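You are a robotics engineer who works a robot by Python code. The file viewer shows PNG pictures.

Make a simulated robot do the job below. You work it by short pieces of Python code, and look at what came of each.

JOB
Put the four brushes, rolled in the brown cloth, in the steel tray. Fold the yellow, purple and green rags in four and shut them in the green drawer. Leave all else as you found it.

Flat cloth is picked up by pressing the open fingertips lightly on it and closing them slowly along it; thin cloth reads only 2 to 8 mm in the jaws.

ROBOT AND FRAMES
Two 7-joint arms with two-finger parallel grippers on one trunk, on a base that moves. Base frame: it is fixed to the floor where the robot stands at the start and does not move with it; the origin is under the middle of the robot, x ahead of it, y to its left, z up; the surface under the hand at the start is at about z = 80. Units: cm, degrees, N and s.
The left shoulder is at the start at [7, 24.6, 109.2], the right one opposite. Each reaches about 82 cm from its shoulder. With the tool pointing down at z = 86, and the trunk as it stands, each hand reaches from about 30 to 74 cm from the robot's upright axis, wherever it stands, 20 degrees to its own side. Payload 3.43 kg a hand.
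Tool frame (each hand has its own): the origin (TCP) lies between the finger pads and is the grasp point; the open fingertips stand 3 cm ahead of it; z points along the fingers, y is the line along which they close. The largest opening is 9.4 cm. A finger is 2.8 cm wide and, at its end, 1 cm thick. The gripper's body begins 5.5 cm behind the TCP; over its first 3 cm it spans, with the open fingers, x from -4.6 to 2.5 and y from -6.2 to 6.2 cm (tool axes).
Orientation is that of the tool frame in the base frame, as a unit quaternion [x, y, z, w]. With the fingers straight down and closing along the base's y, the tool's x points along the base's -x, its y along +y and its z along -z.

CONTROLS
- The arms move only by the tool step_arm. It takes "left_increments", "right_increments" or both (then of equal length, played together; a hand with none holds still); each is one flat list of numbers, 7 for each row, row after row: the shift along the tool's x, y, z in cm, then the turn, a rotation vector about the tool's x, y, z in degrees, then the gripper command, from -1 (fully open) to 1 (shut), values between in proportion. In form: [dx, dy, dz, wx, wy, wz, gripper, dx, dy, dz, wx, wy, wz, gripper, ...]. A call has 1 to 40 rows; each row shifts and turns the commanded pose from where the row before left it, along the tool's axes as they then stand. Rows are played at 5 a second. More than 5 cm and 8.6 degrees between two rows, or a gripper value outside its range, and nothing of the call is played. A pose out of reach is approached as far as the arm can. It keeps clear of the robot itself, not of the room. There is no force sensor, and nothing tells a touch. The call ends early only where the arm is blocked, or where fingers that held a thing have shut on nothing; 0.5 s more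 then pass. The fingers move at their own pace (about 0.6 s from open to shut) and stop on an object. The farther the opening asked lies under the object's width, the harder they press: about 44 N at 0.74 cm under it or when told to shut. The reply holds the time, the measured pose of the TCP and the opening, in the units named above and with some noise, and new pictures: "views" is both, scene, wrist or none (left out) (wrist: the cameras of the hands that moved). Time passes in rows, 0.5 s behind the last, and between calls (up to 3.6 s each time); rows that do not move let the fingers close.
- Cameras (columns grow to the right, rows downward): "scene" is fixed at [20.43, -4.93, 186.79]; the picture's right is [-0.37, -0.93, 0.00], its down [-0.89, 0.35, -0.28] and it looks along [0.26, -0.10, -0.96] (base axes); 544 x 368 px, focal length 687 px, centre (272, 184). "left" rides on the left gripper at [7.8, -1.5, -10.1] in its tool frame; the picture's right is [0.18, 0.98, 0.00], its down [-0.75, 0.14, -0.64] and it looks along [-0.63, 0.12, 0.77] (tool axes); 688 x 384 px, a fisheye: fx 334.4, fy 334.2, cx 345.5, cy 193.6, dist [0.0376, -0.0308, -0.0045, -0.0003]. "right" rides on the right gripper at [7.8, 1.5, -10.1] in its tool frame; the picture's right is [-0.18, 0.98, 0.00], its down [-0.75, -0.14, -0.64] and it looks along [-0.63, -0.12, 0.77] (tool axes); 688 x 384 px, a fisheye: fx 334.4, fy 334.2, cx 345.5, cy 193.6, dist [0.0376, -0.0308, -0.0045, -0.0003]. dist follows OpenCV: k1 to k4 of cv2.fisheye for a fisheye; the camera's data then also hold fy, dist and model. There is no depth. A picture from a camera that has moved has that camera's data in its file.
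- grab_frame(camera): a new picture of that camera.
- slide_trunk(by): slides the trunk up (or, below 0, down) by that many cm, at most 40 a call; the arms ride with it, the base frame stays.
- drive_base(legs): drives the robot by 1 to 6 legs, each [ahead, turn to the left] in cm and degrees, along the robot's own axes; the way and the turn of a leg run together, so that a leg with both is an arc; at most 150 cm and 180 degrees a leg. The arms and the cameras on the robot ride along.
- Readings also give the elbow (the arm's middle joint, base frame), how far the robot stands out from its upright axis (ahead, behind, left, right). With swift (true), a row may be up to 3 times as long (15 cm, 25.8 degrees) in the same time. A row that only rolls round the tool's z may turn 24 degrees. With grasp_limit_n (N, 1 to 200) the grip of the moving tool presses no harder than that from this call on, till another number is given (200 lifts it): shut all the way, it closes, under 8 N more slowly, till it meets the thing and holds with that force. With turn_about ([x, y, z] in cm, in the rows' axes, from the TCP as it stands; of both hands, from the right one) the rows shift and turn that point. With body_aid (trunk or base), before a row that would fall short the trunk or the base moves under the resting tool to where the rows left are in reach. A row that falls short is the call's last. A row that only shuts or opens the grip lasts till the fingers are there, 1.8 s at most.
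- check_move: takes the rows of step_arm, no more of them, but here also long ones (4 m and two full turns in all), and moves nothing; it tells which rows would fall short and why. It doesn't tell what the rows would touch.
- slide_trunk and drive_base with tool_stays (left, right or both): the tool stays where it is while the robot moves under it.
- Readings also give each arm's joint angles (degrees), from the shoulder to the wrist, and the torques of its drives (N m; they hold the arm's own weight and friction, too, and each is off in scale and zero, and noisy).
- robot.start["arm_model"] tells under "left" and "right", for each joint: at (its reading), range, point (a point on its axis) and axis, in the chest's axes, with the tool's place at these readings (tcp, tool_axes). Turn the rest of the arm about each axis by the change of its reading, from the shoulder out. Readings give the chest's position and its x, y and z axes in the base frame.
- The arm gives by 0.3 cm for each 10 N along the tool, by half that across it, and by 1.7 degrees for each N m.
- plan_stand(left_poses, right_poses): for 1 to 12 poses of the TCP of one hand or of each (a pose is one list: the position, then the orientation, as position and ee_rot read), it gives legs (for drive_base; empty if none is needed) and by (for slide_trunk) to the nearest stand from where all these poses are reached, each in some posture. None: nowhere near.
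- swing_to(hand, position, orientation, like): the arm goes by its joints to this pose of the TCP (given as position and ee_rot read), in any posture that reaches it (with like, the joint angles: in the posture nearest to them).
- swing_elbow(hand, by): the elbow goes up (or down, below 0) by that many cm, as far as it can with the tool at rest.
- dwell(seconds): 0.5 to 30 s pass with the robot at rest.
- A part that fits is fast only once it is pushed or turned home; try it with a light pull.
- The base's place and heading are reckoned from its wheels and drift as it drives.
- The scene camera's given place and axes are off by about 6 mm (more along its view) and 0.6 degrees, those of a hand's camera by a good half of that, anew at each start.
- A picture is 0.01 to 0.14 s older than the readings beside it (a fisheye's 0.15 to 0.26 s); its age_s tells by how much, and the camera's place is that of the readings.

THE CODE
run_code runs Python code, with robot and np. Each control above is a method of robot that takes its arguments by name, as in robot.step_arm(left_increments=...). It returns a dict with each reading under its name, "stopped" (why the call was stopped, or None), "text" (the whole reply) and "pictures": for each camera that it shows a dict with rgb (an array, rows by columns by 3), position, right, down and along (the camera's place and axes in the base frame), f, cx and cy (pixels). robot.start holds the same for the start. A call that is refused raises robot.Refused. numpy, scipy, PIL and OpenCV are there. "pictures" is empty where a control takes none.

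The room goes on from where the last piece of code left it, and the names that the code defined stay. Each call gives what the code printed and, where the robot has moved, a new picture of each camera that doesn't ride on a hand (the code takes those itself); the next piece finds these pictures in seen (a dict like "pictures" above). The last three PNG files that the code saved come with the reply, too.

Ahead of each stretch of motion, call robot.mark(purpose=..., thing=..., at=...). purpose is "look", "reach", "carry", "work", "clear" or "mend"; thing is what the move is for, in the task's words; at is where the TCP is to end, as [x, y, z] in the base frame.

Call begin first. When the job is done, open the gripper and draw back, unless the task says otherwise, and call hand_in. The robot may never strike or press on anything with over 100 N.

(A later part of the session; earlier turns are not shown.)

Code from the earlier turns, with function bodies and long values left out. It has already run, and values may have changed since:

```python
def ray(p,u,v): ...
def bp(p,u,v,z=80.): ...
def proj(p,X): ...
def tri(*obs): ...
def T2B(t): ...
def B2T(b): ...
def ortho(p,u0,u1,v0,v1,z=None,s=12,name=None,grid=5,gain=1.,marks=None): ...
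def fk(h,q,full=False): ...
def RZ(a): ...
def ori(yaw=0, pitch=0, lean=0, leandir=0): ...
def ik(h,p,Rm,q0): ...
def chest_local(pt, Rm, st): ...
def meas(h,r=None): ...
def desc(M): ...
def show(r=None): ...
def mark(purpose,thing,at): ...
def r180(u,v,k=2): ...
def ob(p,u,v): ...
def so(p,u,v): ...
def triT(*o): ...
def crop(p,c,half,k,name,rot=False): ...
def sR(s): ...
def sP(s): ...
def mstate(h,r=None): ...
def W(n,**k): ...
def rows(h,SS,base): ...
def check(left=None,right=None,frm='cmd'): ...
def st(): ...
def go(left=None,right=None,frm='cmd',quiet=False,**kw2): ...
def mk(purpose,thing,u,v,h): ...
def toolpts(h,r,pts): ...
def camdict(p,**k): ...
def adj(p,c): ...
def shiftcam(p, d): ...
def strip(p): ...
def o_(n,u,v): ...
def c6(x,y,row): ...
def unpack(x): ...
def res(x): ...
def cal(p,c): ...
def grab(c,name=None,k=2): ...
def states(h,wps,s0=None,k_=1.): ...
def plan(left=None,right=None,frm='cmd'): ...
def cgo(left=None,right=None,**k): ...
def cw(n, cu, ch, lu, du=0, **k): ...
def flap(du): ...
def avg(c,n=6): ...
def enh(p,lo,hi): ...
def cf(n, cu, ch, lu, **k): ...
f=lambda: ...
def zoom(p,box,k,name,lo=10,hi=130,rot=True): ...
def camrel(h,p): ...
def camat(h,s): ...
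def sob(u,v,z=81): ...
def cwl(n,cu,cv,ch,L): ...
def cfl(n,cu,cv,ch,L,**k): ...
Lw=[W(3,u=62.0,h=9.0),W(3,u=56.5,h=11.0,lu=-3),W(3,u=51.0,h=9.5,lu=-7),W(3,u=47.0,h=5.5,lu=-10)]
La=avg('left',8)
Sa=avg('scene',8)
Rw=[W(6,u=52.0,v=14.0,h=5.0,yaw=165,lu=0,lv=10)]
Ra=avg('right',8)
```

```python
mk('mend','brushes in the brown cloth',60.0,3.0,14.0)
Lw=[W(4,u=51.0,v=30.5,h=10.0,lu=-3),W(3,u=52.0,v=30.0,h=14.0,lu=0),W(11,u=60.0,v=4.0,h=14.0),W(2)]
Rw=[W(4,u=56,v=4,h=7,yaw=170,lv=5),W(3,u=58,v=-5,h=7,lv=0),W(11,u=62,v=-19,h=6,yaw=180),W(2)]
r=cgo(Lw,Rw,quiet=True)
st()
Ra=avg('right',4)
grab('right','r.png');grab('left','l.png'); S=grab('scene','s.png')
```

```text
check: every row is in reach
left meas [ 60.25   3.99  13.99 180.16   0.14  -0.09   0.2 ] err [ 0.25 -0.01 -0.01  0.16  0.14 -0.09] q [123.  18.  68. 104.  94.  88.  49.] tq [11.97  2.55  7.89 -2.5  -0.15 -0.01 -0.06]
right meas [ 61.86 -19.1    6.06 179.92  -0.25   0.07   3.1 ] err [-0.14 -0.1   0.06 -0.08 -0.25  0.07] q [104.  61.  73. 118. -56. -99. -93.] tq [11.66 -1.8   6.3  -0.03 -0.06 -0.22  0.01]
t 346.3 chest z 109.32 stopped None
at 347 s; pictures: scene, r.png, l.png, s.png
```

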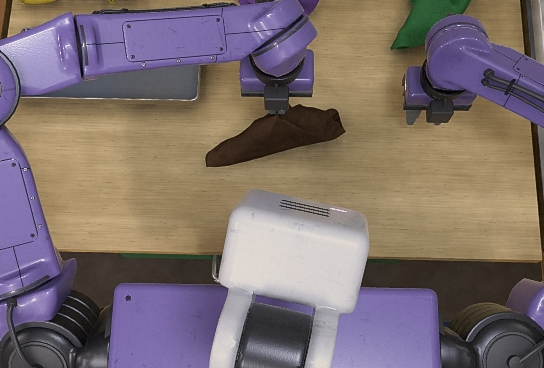

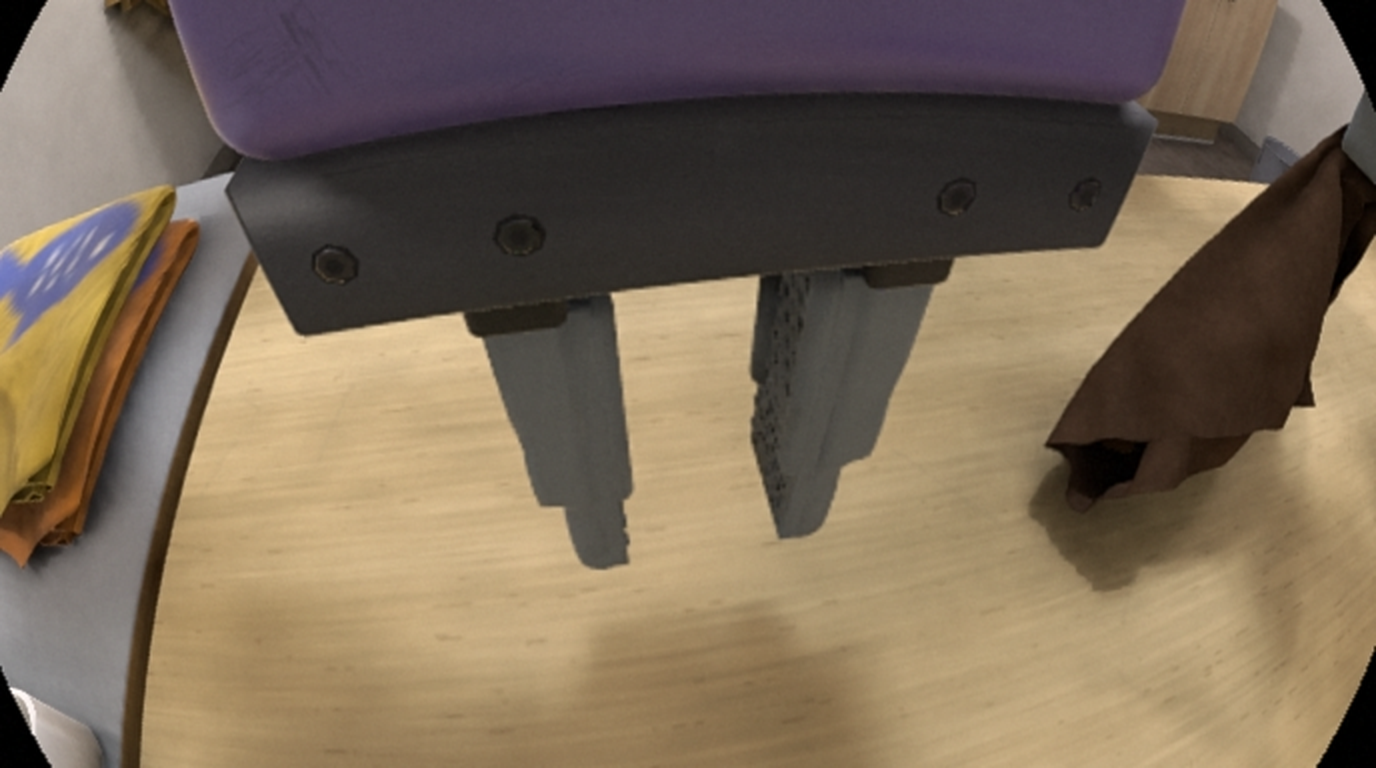

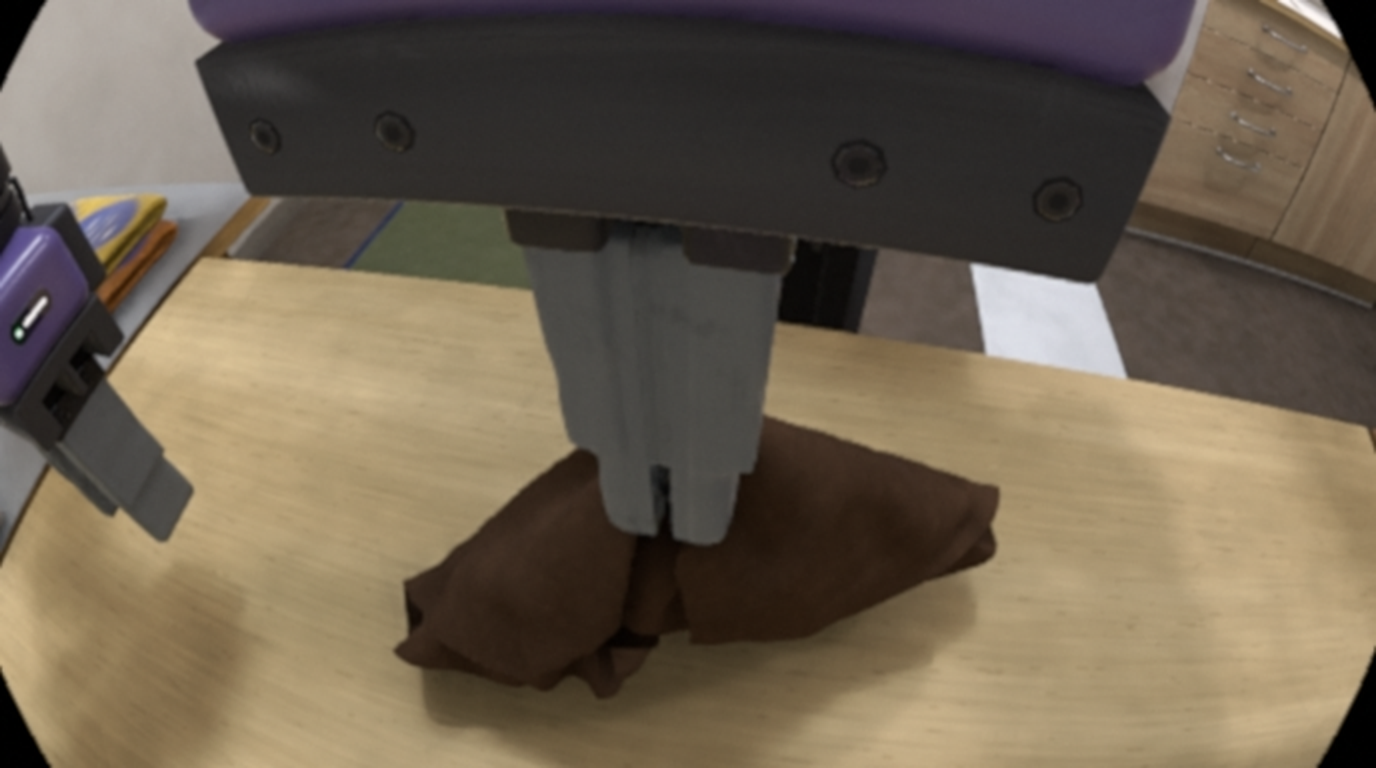

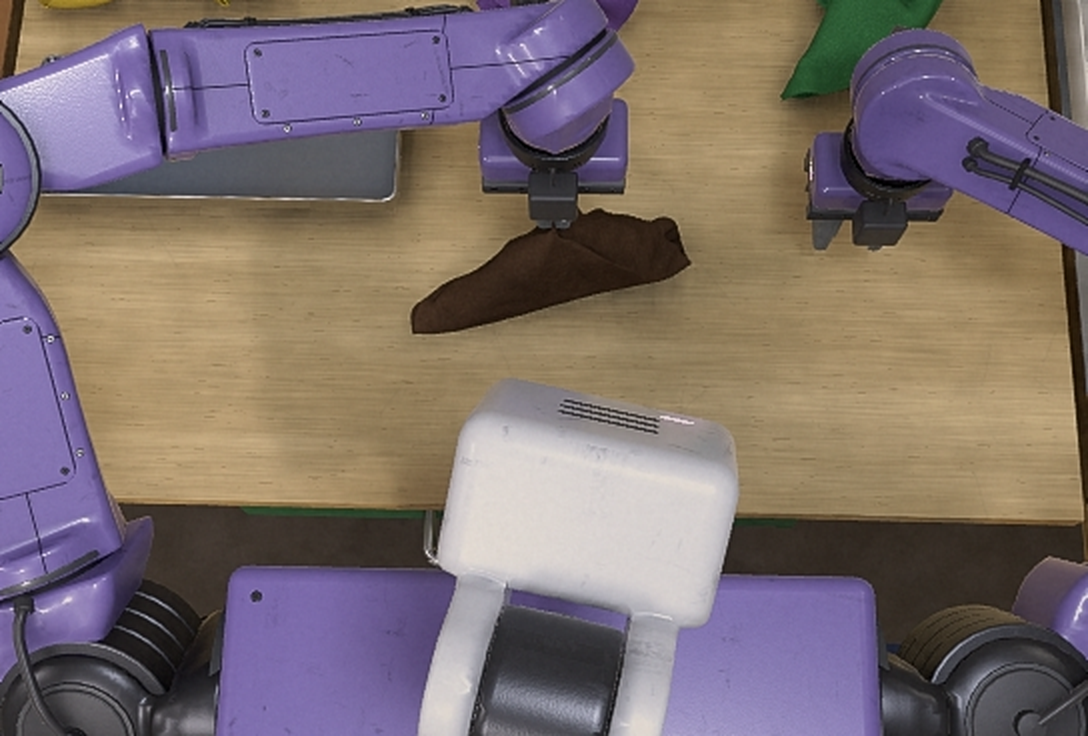

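```python
La=avg('left',8); Ra=avg('right',8)
zoom(La,(380,400,1020,720),4,'zl.png',lo=8,hi=100)
zoom(Ra,(1000,120,1376,600),5,'zr.png',lo=8,hi=110)
for nm,a,b in [('NL',(690,641),(1312,405)),('NR',(605,693),(1283,428)),('NR2',(622,640),(1283,428)),('fold',(407,583),(1048,443)),('bot',(397,652),(1085,510))]:
    print(nm,triT(ob(La,*a),ob(Ra,*b)))
```

```text
NL (array([62.38,  4.59, 85.78]), [1.16, 1.16])
NR (array([63.51,  2.2 , 85.14]), [0.27, 0.27])
NR2 (array([62.6 ,  2.42, 85.25]), [1.16, 1.16])
fold (array([60.6 , -6.89, 82.88]), [0.11, 0.11])
bot (array([63.21, -6.48, 82.43]), [0.0, 0.0])
at 347 s; pictures: zl.png, zr.png
```

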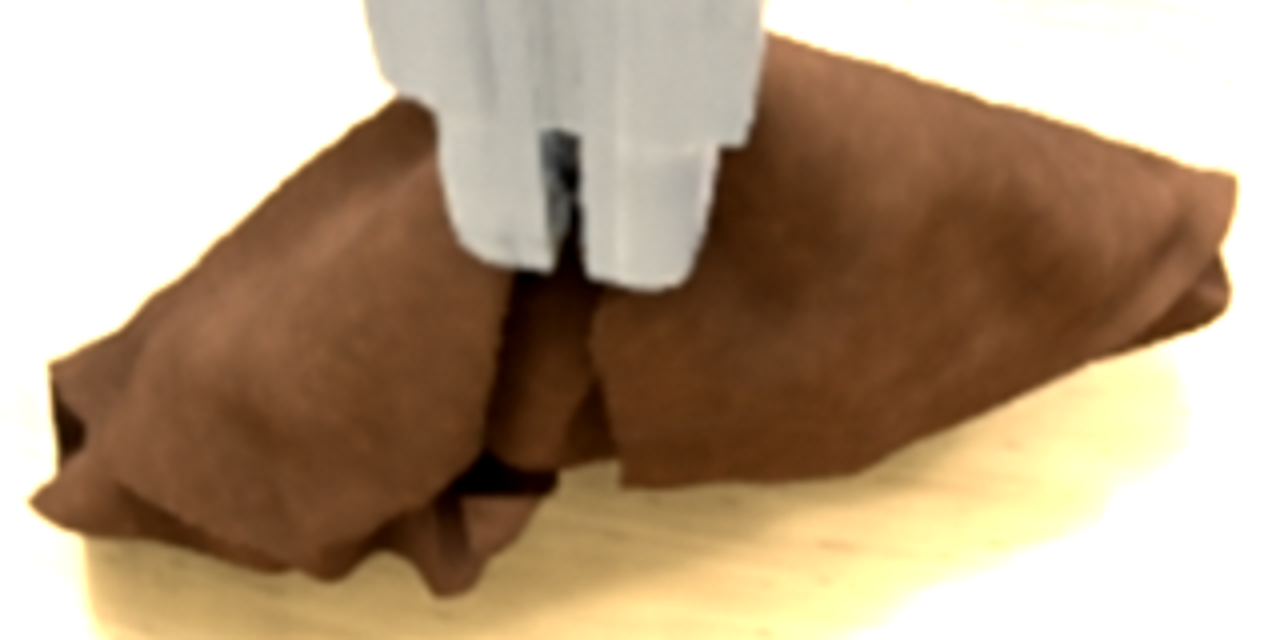

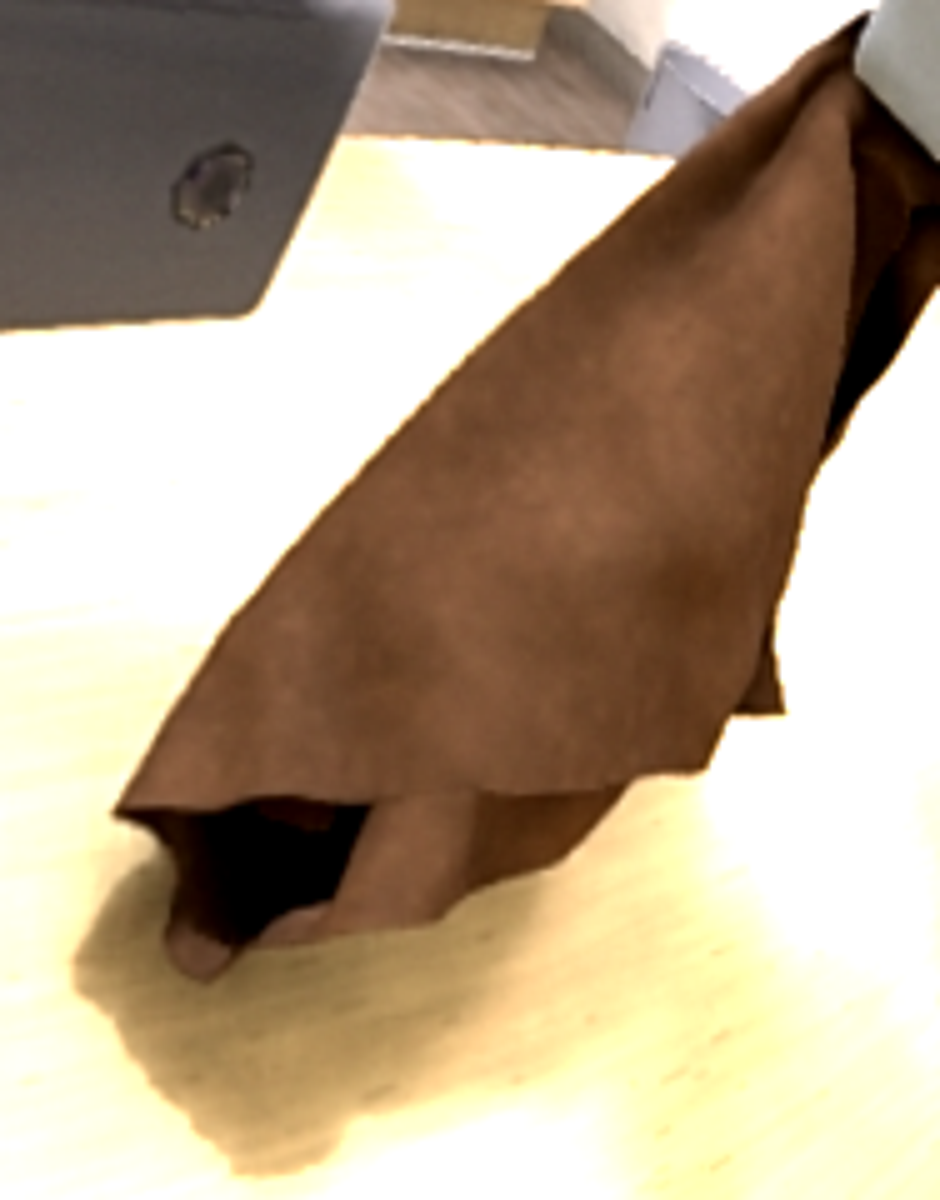

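```python
mk('mend','brushes in the brown cloth',58.0,4.0,5.0)
Lw=[W(3,u=60.5,h=13.0,yaw=165),W(4,u=61.5,h=7.5),W(3,u=59.5,h=5.0)]
r=cgo(Lw,None,quiet=True)
st()
La=avg('left',6); Ra=avg('right',6)
zoom(La,(200,380,1200,768),3,'zl.png',lo=8,hi=110)
zoom(Ra,(1000,200,1376,680),4,'zr.png',lo=8,hi=110)
```

```text
check: every row is in reach
left meas [ 59.78   4.03   5.02 165.2    0.     0.     0.2 ] err [0.28 0.03 0.02 0.2  0.   0.  ] q [114.  16.  63. 106.  87.  78.  43.] tq [12.07  3.25  7.49 -1.48 -0.24 -0.19  0.03]
right meas [ 61.85 -19.1    6.07 179.92  -0.25   0.07   3.1 ] err [-0.15 -0.1   0.07 -0.08 -0.25  0.07] q [104.  61.  73. 118. -56. -99. -93.] tq [11.16 -2.17  6.3   0.03 -0.05 -0.19 -0.03]
t 349.2 chest z 109.33 stopped None
at 349 s; pictures: scene, zl.png, zr.png
```

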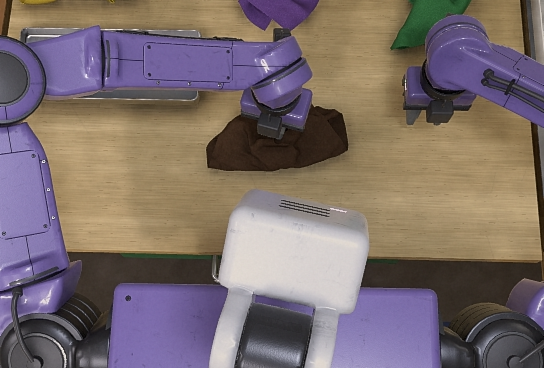

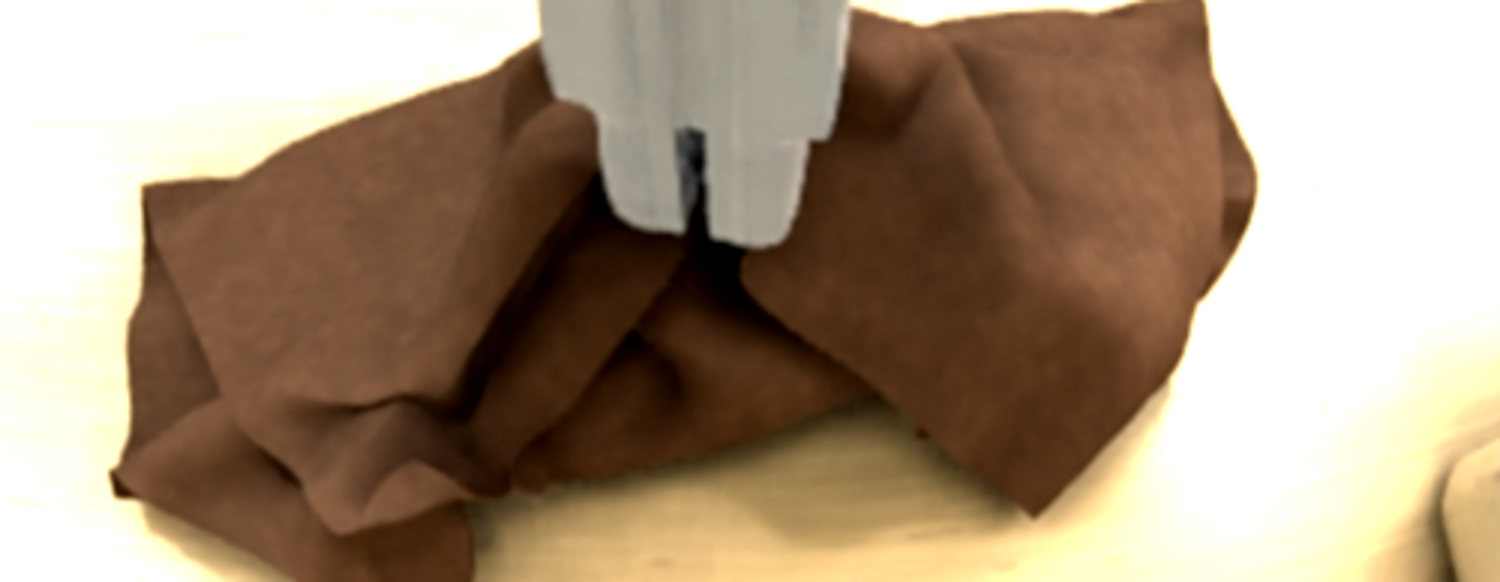

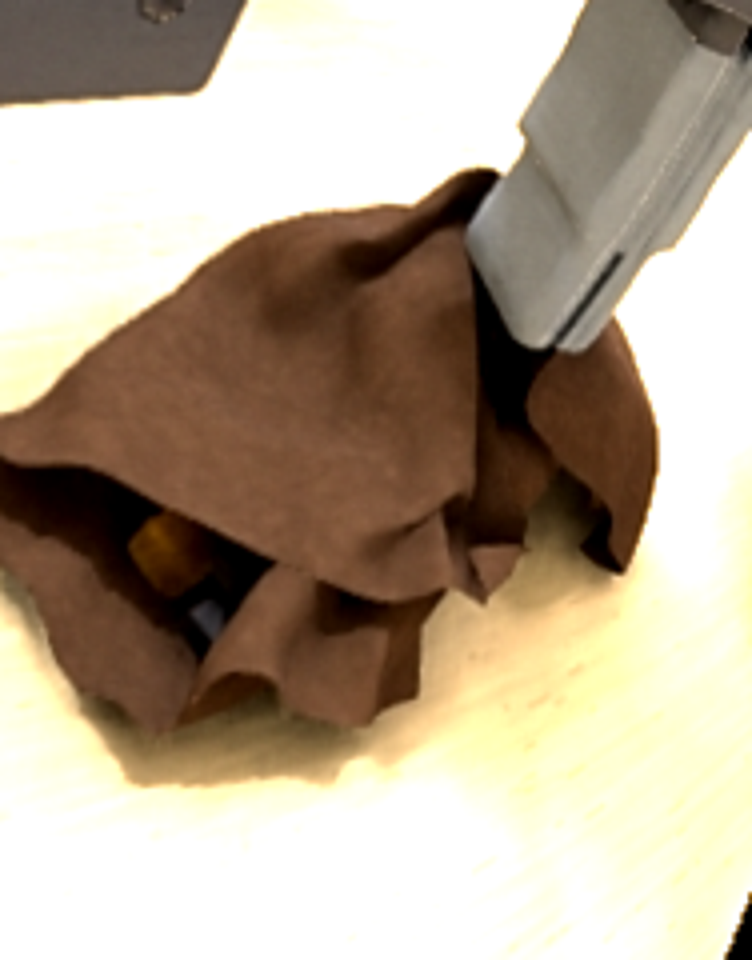

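```python
mk('mend','brown cloth',64.0,11.0,6.5)
Lw=[W(2,h=4.2),W(3,w=3.2),W(2,h=7.5),W(4,u=64.0,v=11.0,h=6.5,yaw=180)]
Rw=[W(2),W(3),W(2,v=-15),W(4,u=63.0,v=-6.5,h=7.0)]
r=cgo(Lw,Rw,quiet=True)
st()
La=avg('left',6); Ra=avg('right',6); Sa=avg('scene',6)
zoom(La,(100,180,1000,768),3,'zl.png',lo=8,hi=110)
zoom(Ra,(460,200,1376,768),3,'zr.png',lo=8,hi=110)
ortho(enh(Sa,10,120),50,72,-12,20,z=81.2,s=32,grid=2,name='os.png')
```

```text
check: every row is in reach
left meas [ 64.23  11.     6.48 179.8   -0.07  -0.25   3.22] err [ 0.23  0.   -0.02 -0.2  -0.07 -0.25] q [117.  27.  59. 105.  87.  80.  44.] tq [12.92  1.55  7.45 -1.95 -0.25  0.   -0.01]
right meas [ 62.9   -6.58   7.06 179.8   -0.22  -0.04   3.1 ] err [-0.1  -0.08  0.06 -0.2  -0.22 -0.04] q [104.  38.  75. 110. -53. -96. -81.] tq [13.19 -1.22  6.97 -0.6  -0.17 -0.1   0.02]
t 352.5 chest z 109.25 stopped None
at 352 s; pictures: scene, zl.png, zr.png, os.png
```

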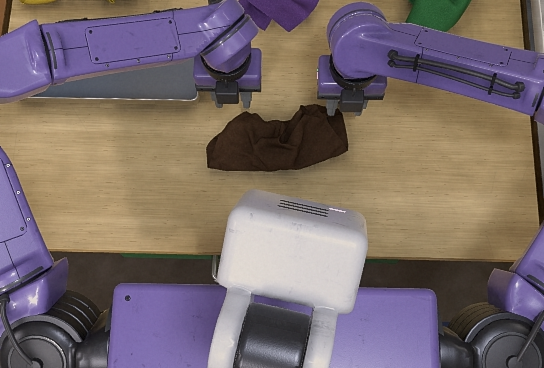

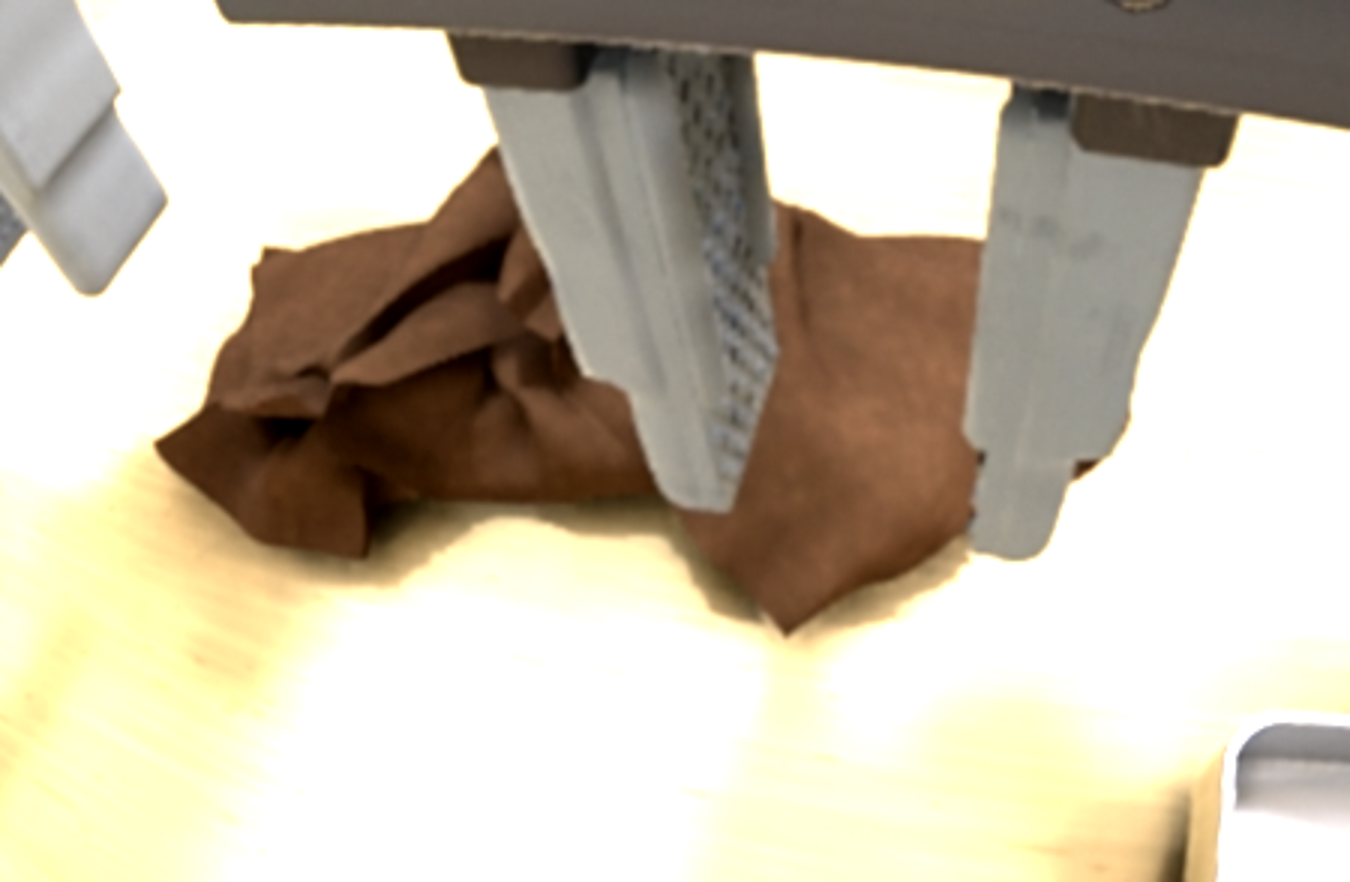

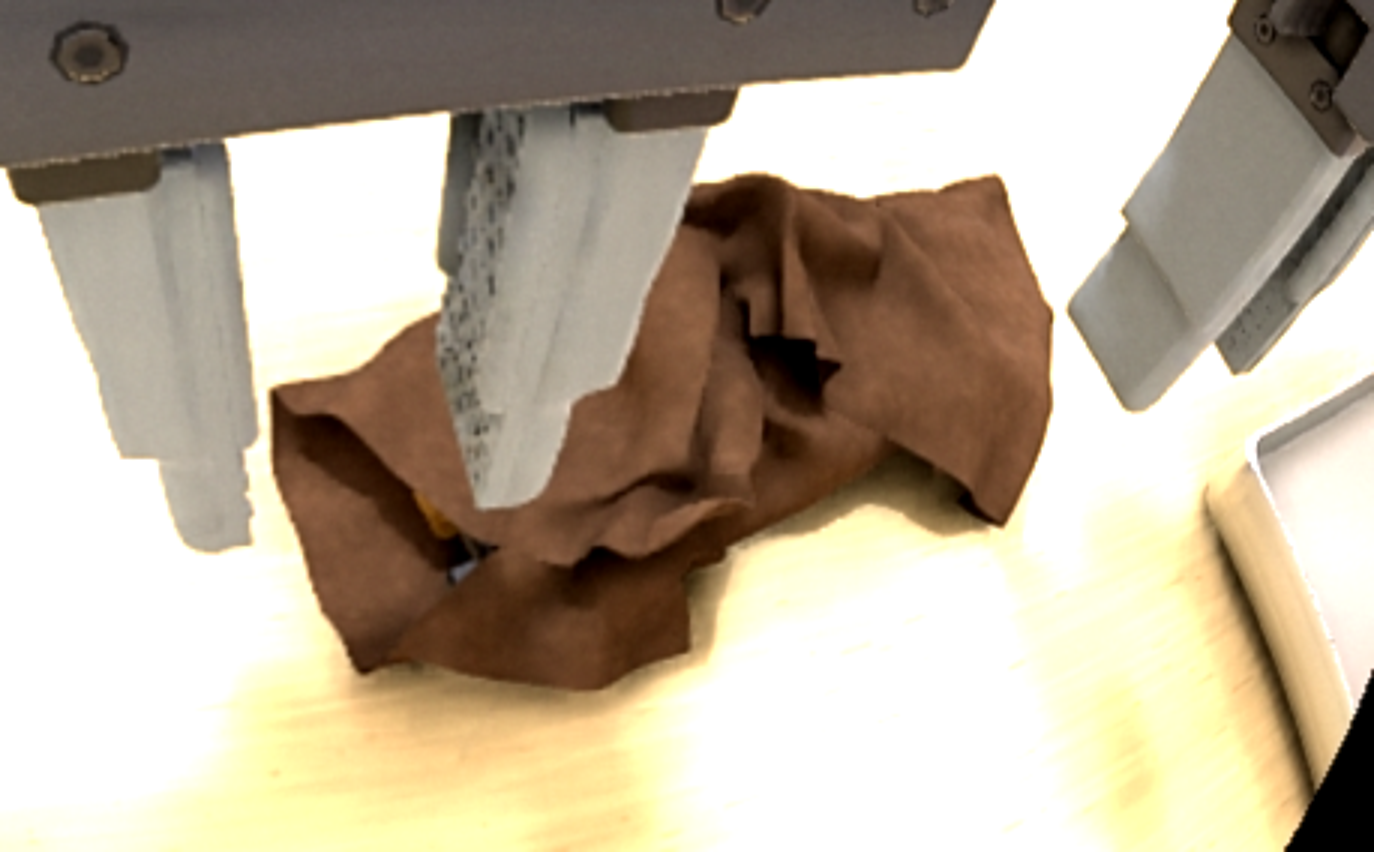

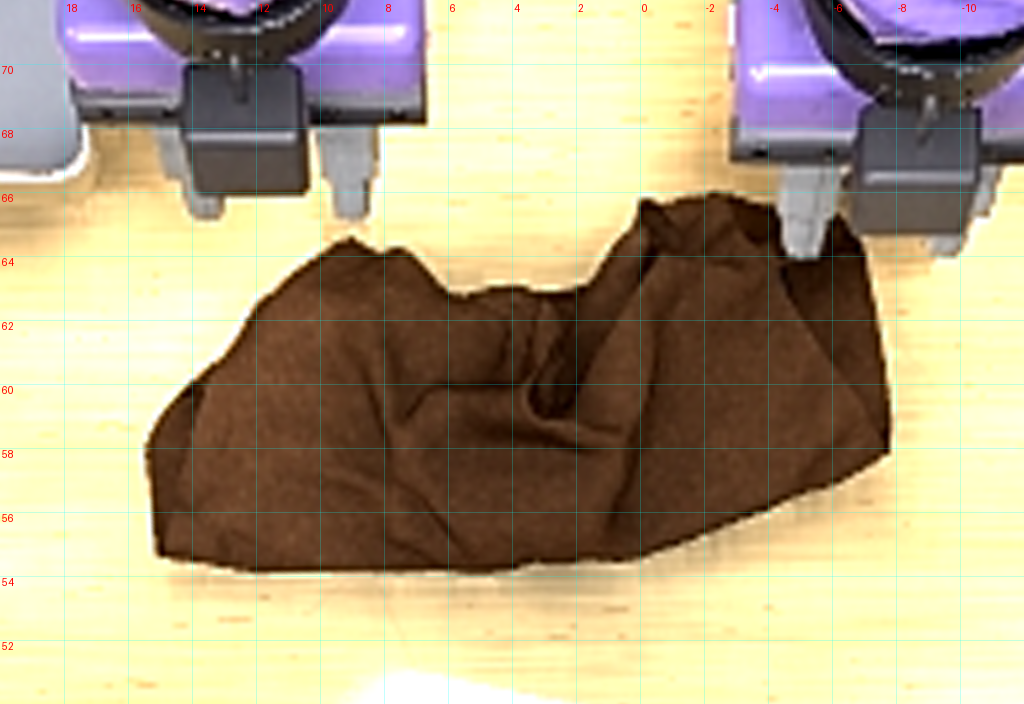

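```python
def zl(x,y): return ob(La,100+x/1.5,180+y/1.5)
def zr(x,y): return ob(Ra,460+x/1.5,200+y/1.5)
for nm,a,b in [('NL',(787,635),(1003,525)),('NR',(328,402),(750,503)),('NRb',(322,417),(750,503)),('NRe',(215,405),(570,565)),('NRe2',(250,413),(635,557)),('FR',(365,557),(688,652)),('FR2',(245,535),(600,688)),('mouth',(155,443),(360,672)),('fold',(262,250),(272,392)),('NRx',(330,385),(697,478))]:
    print(nm,triT(zl(*a),zr(*b)))
zoom(Ra,(780,440,1040,680),8,'zr.png',lo=8,hi=110)
zoom(La,(180,340,480,580),8,'zl.png',lo=8,hi=110)
```

```text
NL (array([65.14,  9.57, 80.53]), [0.1, 0.1])
NR (array([64.3 ,  0.63, 84.65]), [0.13, 0.13])
NRb (array([64.45,  0.6 , 84.61]), [0.02, 0.02])
NRe (array([64.49, -2.84, 83.88]), [0.03, 0.03])
NRe2 (array([64.59, -1.65, 84.02]), [0.09, 0.09])
FR (array([65.68,  0.18, 80.57]), [0.13, 0.13])
FR2 (array([66.3 , -2.28, 81.65]), [0.04, 0.04])
mouth (array([64.81, -6.67, 81.33]), [0.11, 0.11])
fold (array([58.11, -7.37, 81.19]), [0.04, 0.04])
NRx (array([63.5 ,  0.01, 84.17]), [0.01, 0.01])
at 352 s; pictures: zr.png, zl.png
```

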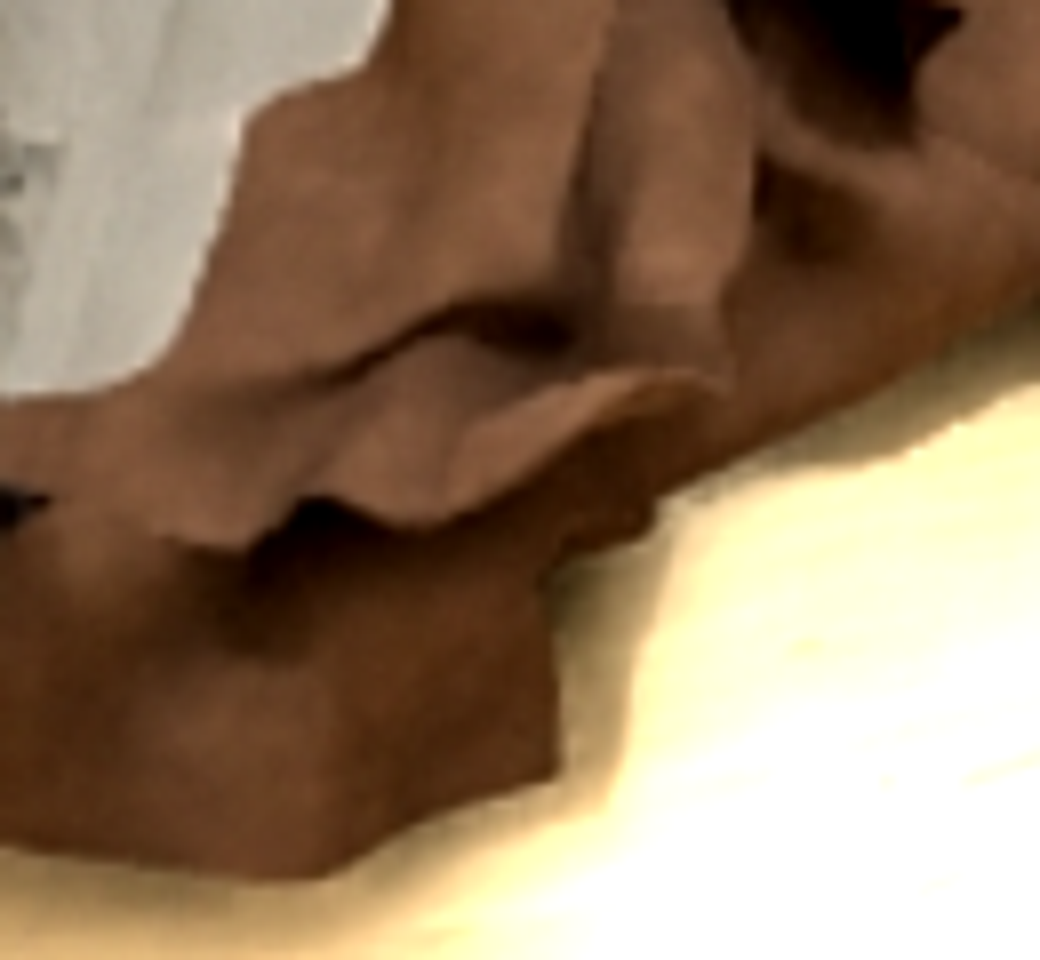

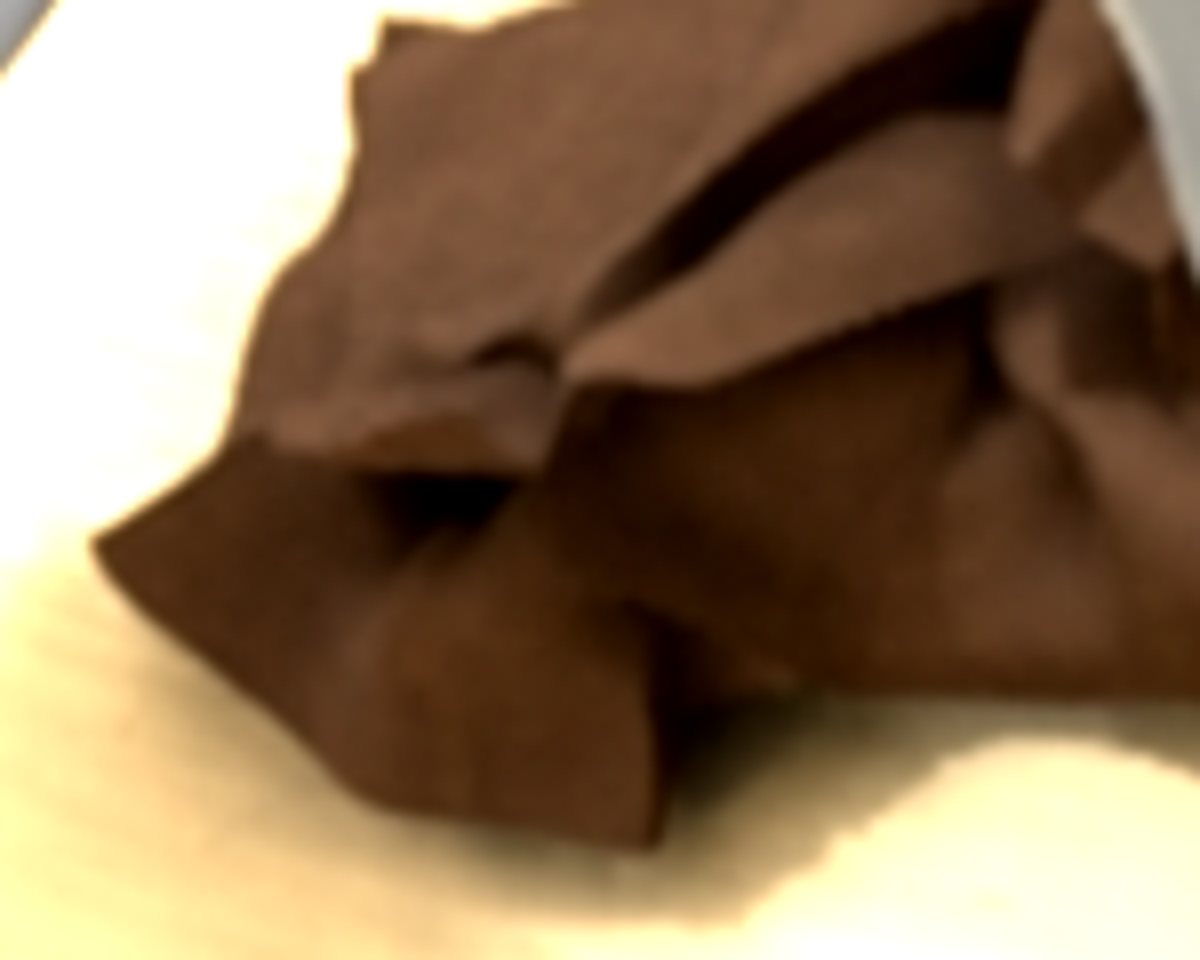

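```python
mk('mend','brown cloth',64.6,-1.1,3.2)
Rw=[W(4,u=65.0,v=-1.1,h=6.3,w=4.6),W(3,u=64.75,h=3.2),W(5,w=0),W(1),W(3,u=64.0,v=-3.0,h=6.0)]
Lw=[W(4,u=64.5,v=15.0,h=6.5),W(3),W(5),W(1),W(3)]
r=cgo(Lw,Rw,quiet=True,grasp_limit_n=25)
st()
La=avg('left',4); Ra=avg('right',4)
zoom(La,(60,180,1000,768),3,'zl.png',lo=8,hi=110)
zoom(Ra,(400,200,1316,768),3,'zr.png',lo=8,hi=110)
```

```text
check: every row is in reach
left meas [ 64.74  14.97   6.45 179.8   -0.09  -0.13   3.22] err [ 0.24 -0.03 -0.05 -0.2  -0.09 -0.13] q [118.  33.  57. 107.  86.  80.  40.] tq [13.15  0.15  7.62 -1.51 -0.23 -0.07  0.  ]
right meas [ 63.89  -3.09   6.06 179.92   0.13  -0.09   0.19] err [-0.11 -0.09  0.06 -0.08  0.13 -0.09] q [102.  31.  75. 105. -54. -95. -80.] tq [14.13 -0.11  6.47 -0.44  0.02 -0.28 -0.02]
t 357.6 chest z 109.19 stopped None
at 358 s; pictures: scene, zl.png, zr.png
```

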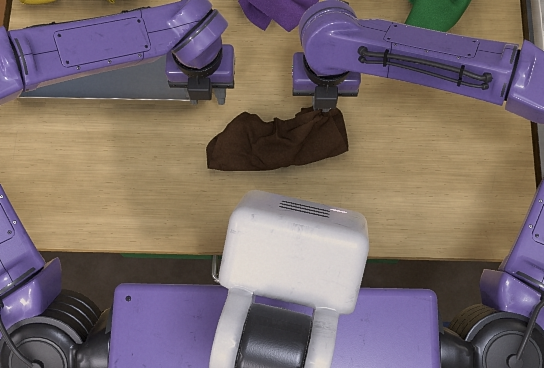

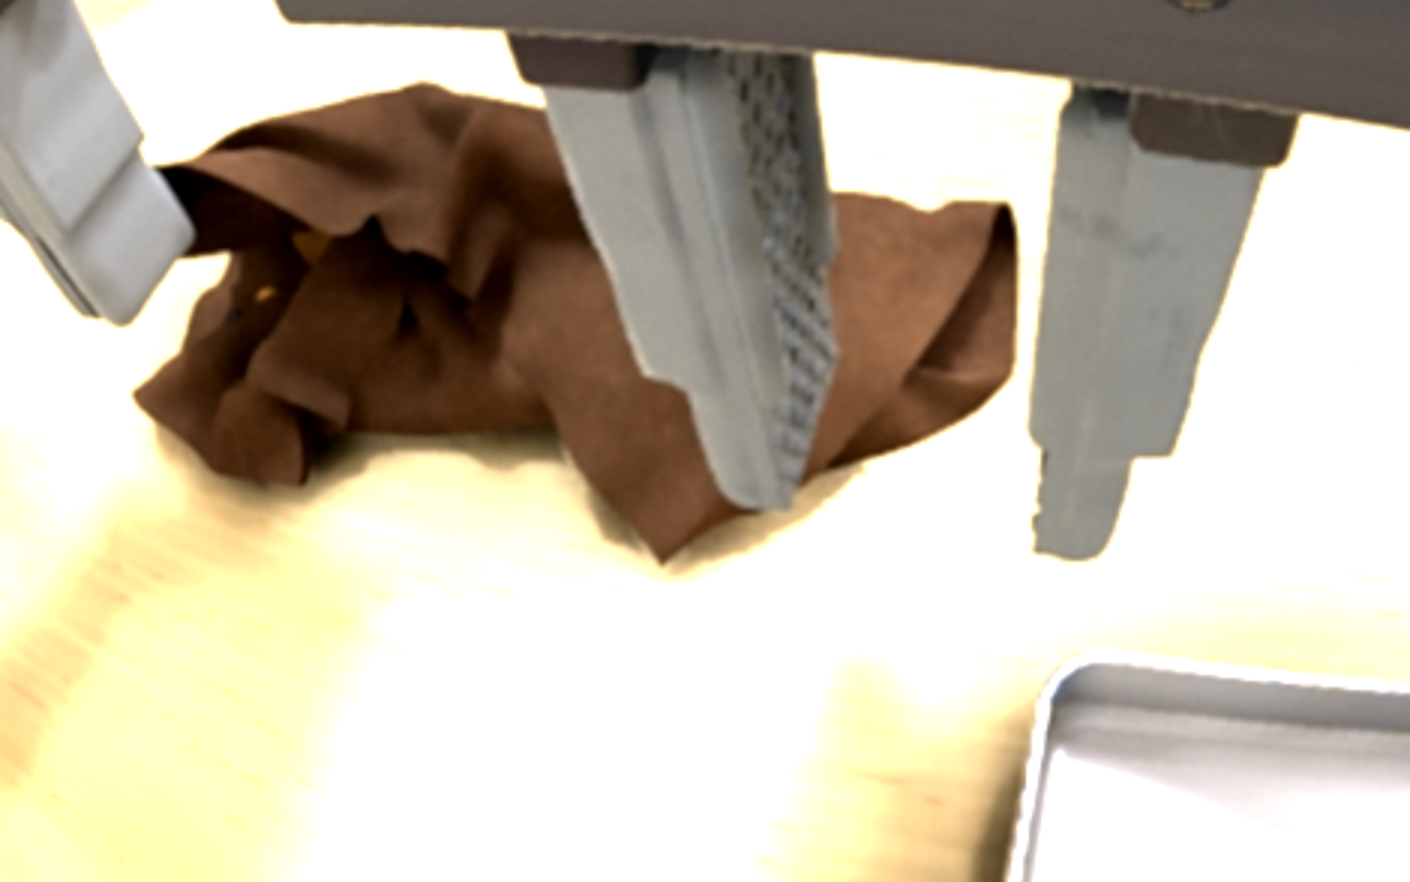

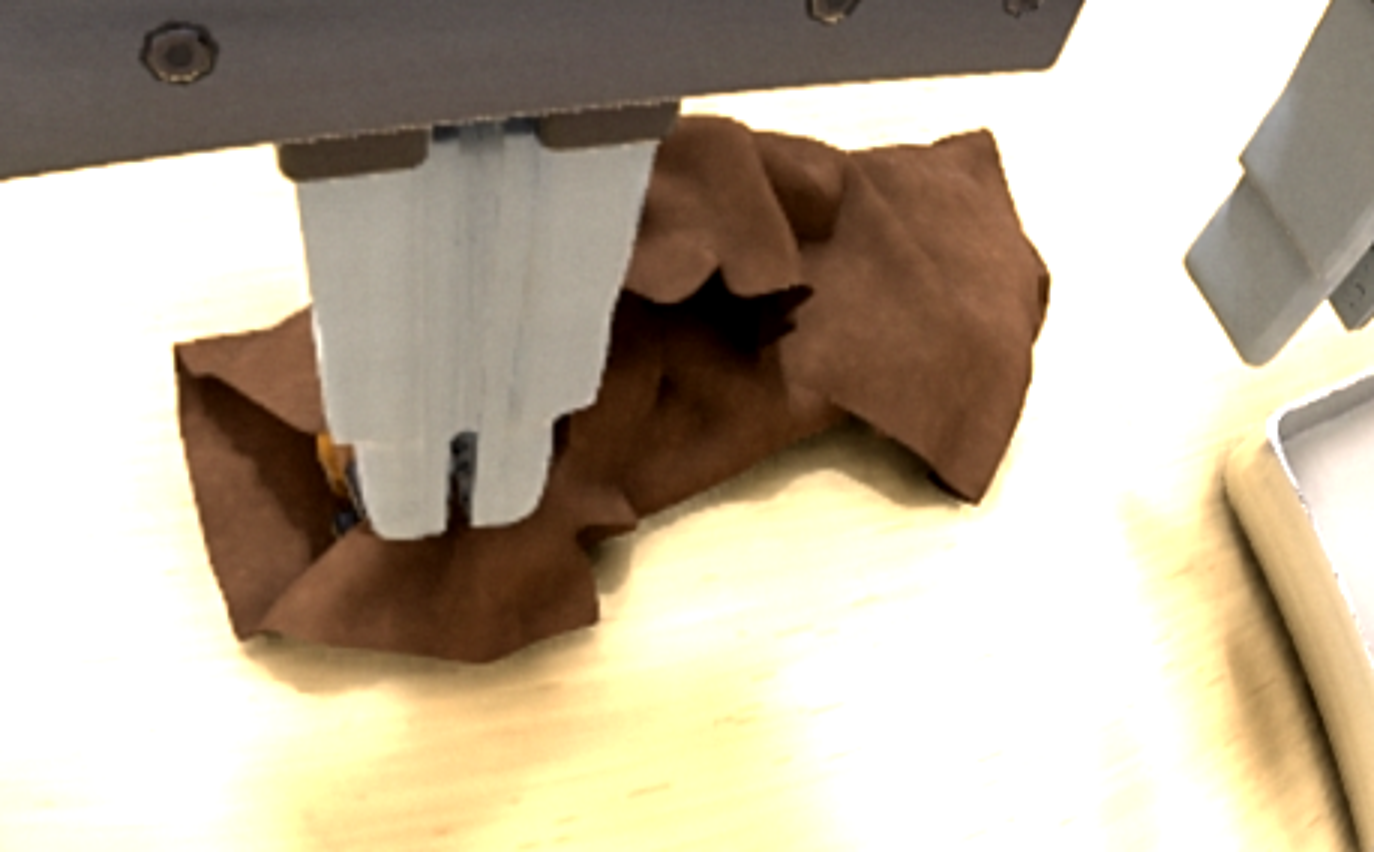

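```python
mk('mend','brown cloth',65.3,9.65,-0.1)
Rw=[W(4,u=63.0,v=-6.5,h=6.5),W(3),W(1),W(6),W(1),W(4,u=61.5,v=-7.0,h=8.0)]
Lw=[W(4,u=65.3,v=9.65,h=3.5),W(3,u=65.05,h=-0.1),W(1),W(6,w=0),W(1),W(4,u=63.0,v=11.5,h=5.5)]
r=cgo(Lw,Rw,quiet=True,grasp_limit_n=25)
st()
La=avg('left',4); Ra=avg('right',4)
zoom(La,(60,180,1000,768),3,'zl.png',lo=8,hi=110)
zoom(Ra,(400,200,1316,768),3,'zr.png',lo=8,hi=110)
```

```text
check: every row is in reach
left meas [ 63.2   11.39   5.54 179.92  -0.16  -0.38   0.19] err [ 0.2  -0.11  0.04 -0.08 -0.16 -0.38] q [116.  28.  59. 107.  86.  79.  47.] tq [13.    2.75  6.06 -1.55 -0.58  0.54 -0.06]
right meas [ 61.41  -6.99   8.07 179.69   0.11   0.02   0.2 ] err [-0.09  0.01  0.07 -0.31  0.11  0.02] q [106.  40.  75. 114. -52. -97. -79.] tq [13.37  0.36  5.96 -0.71 -0.15 -1.07 -0.05]
t 364.2 chest z 109.2 stopped None
at 364 s; pictures: scene, zl.png, zr.png
```

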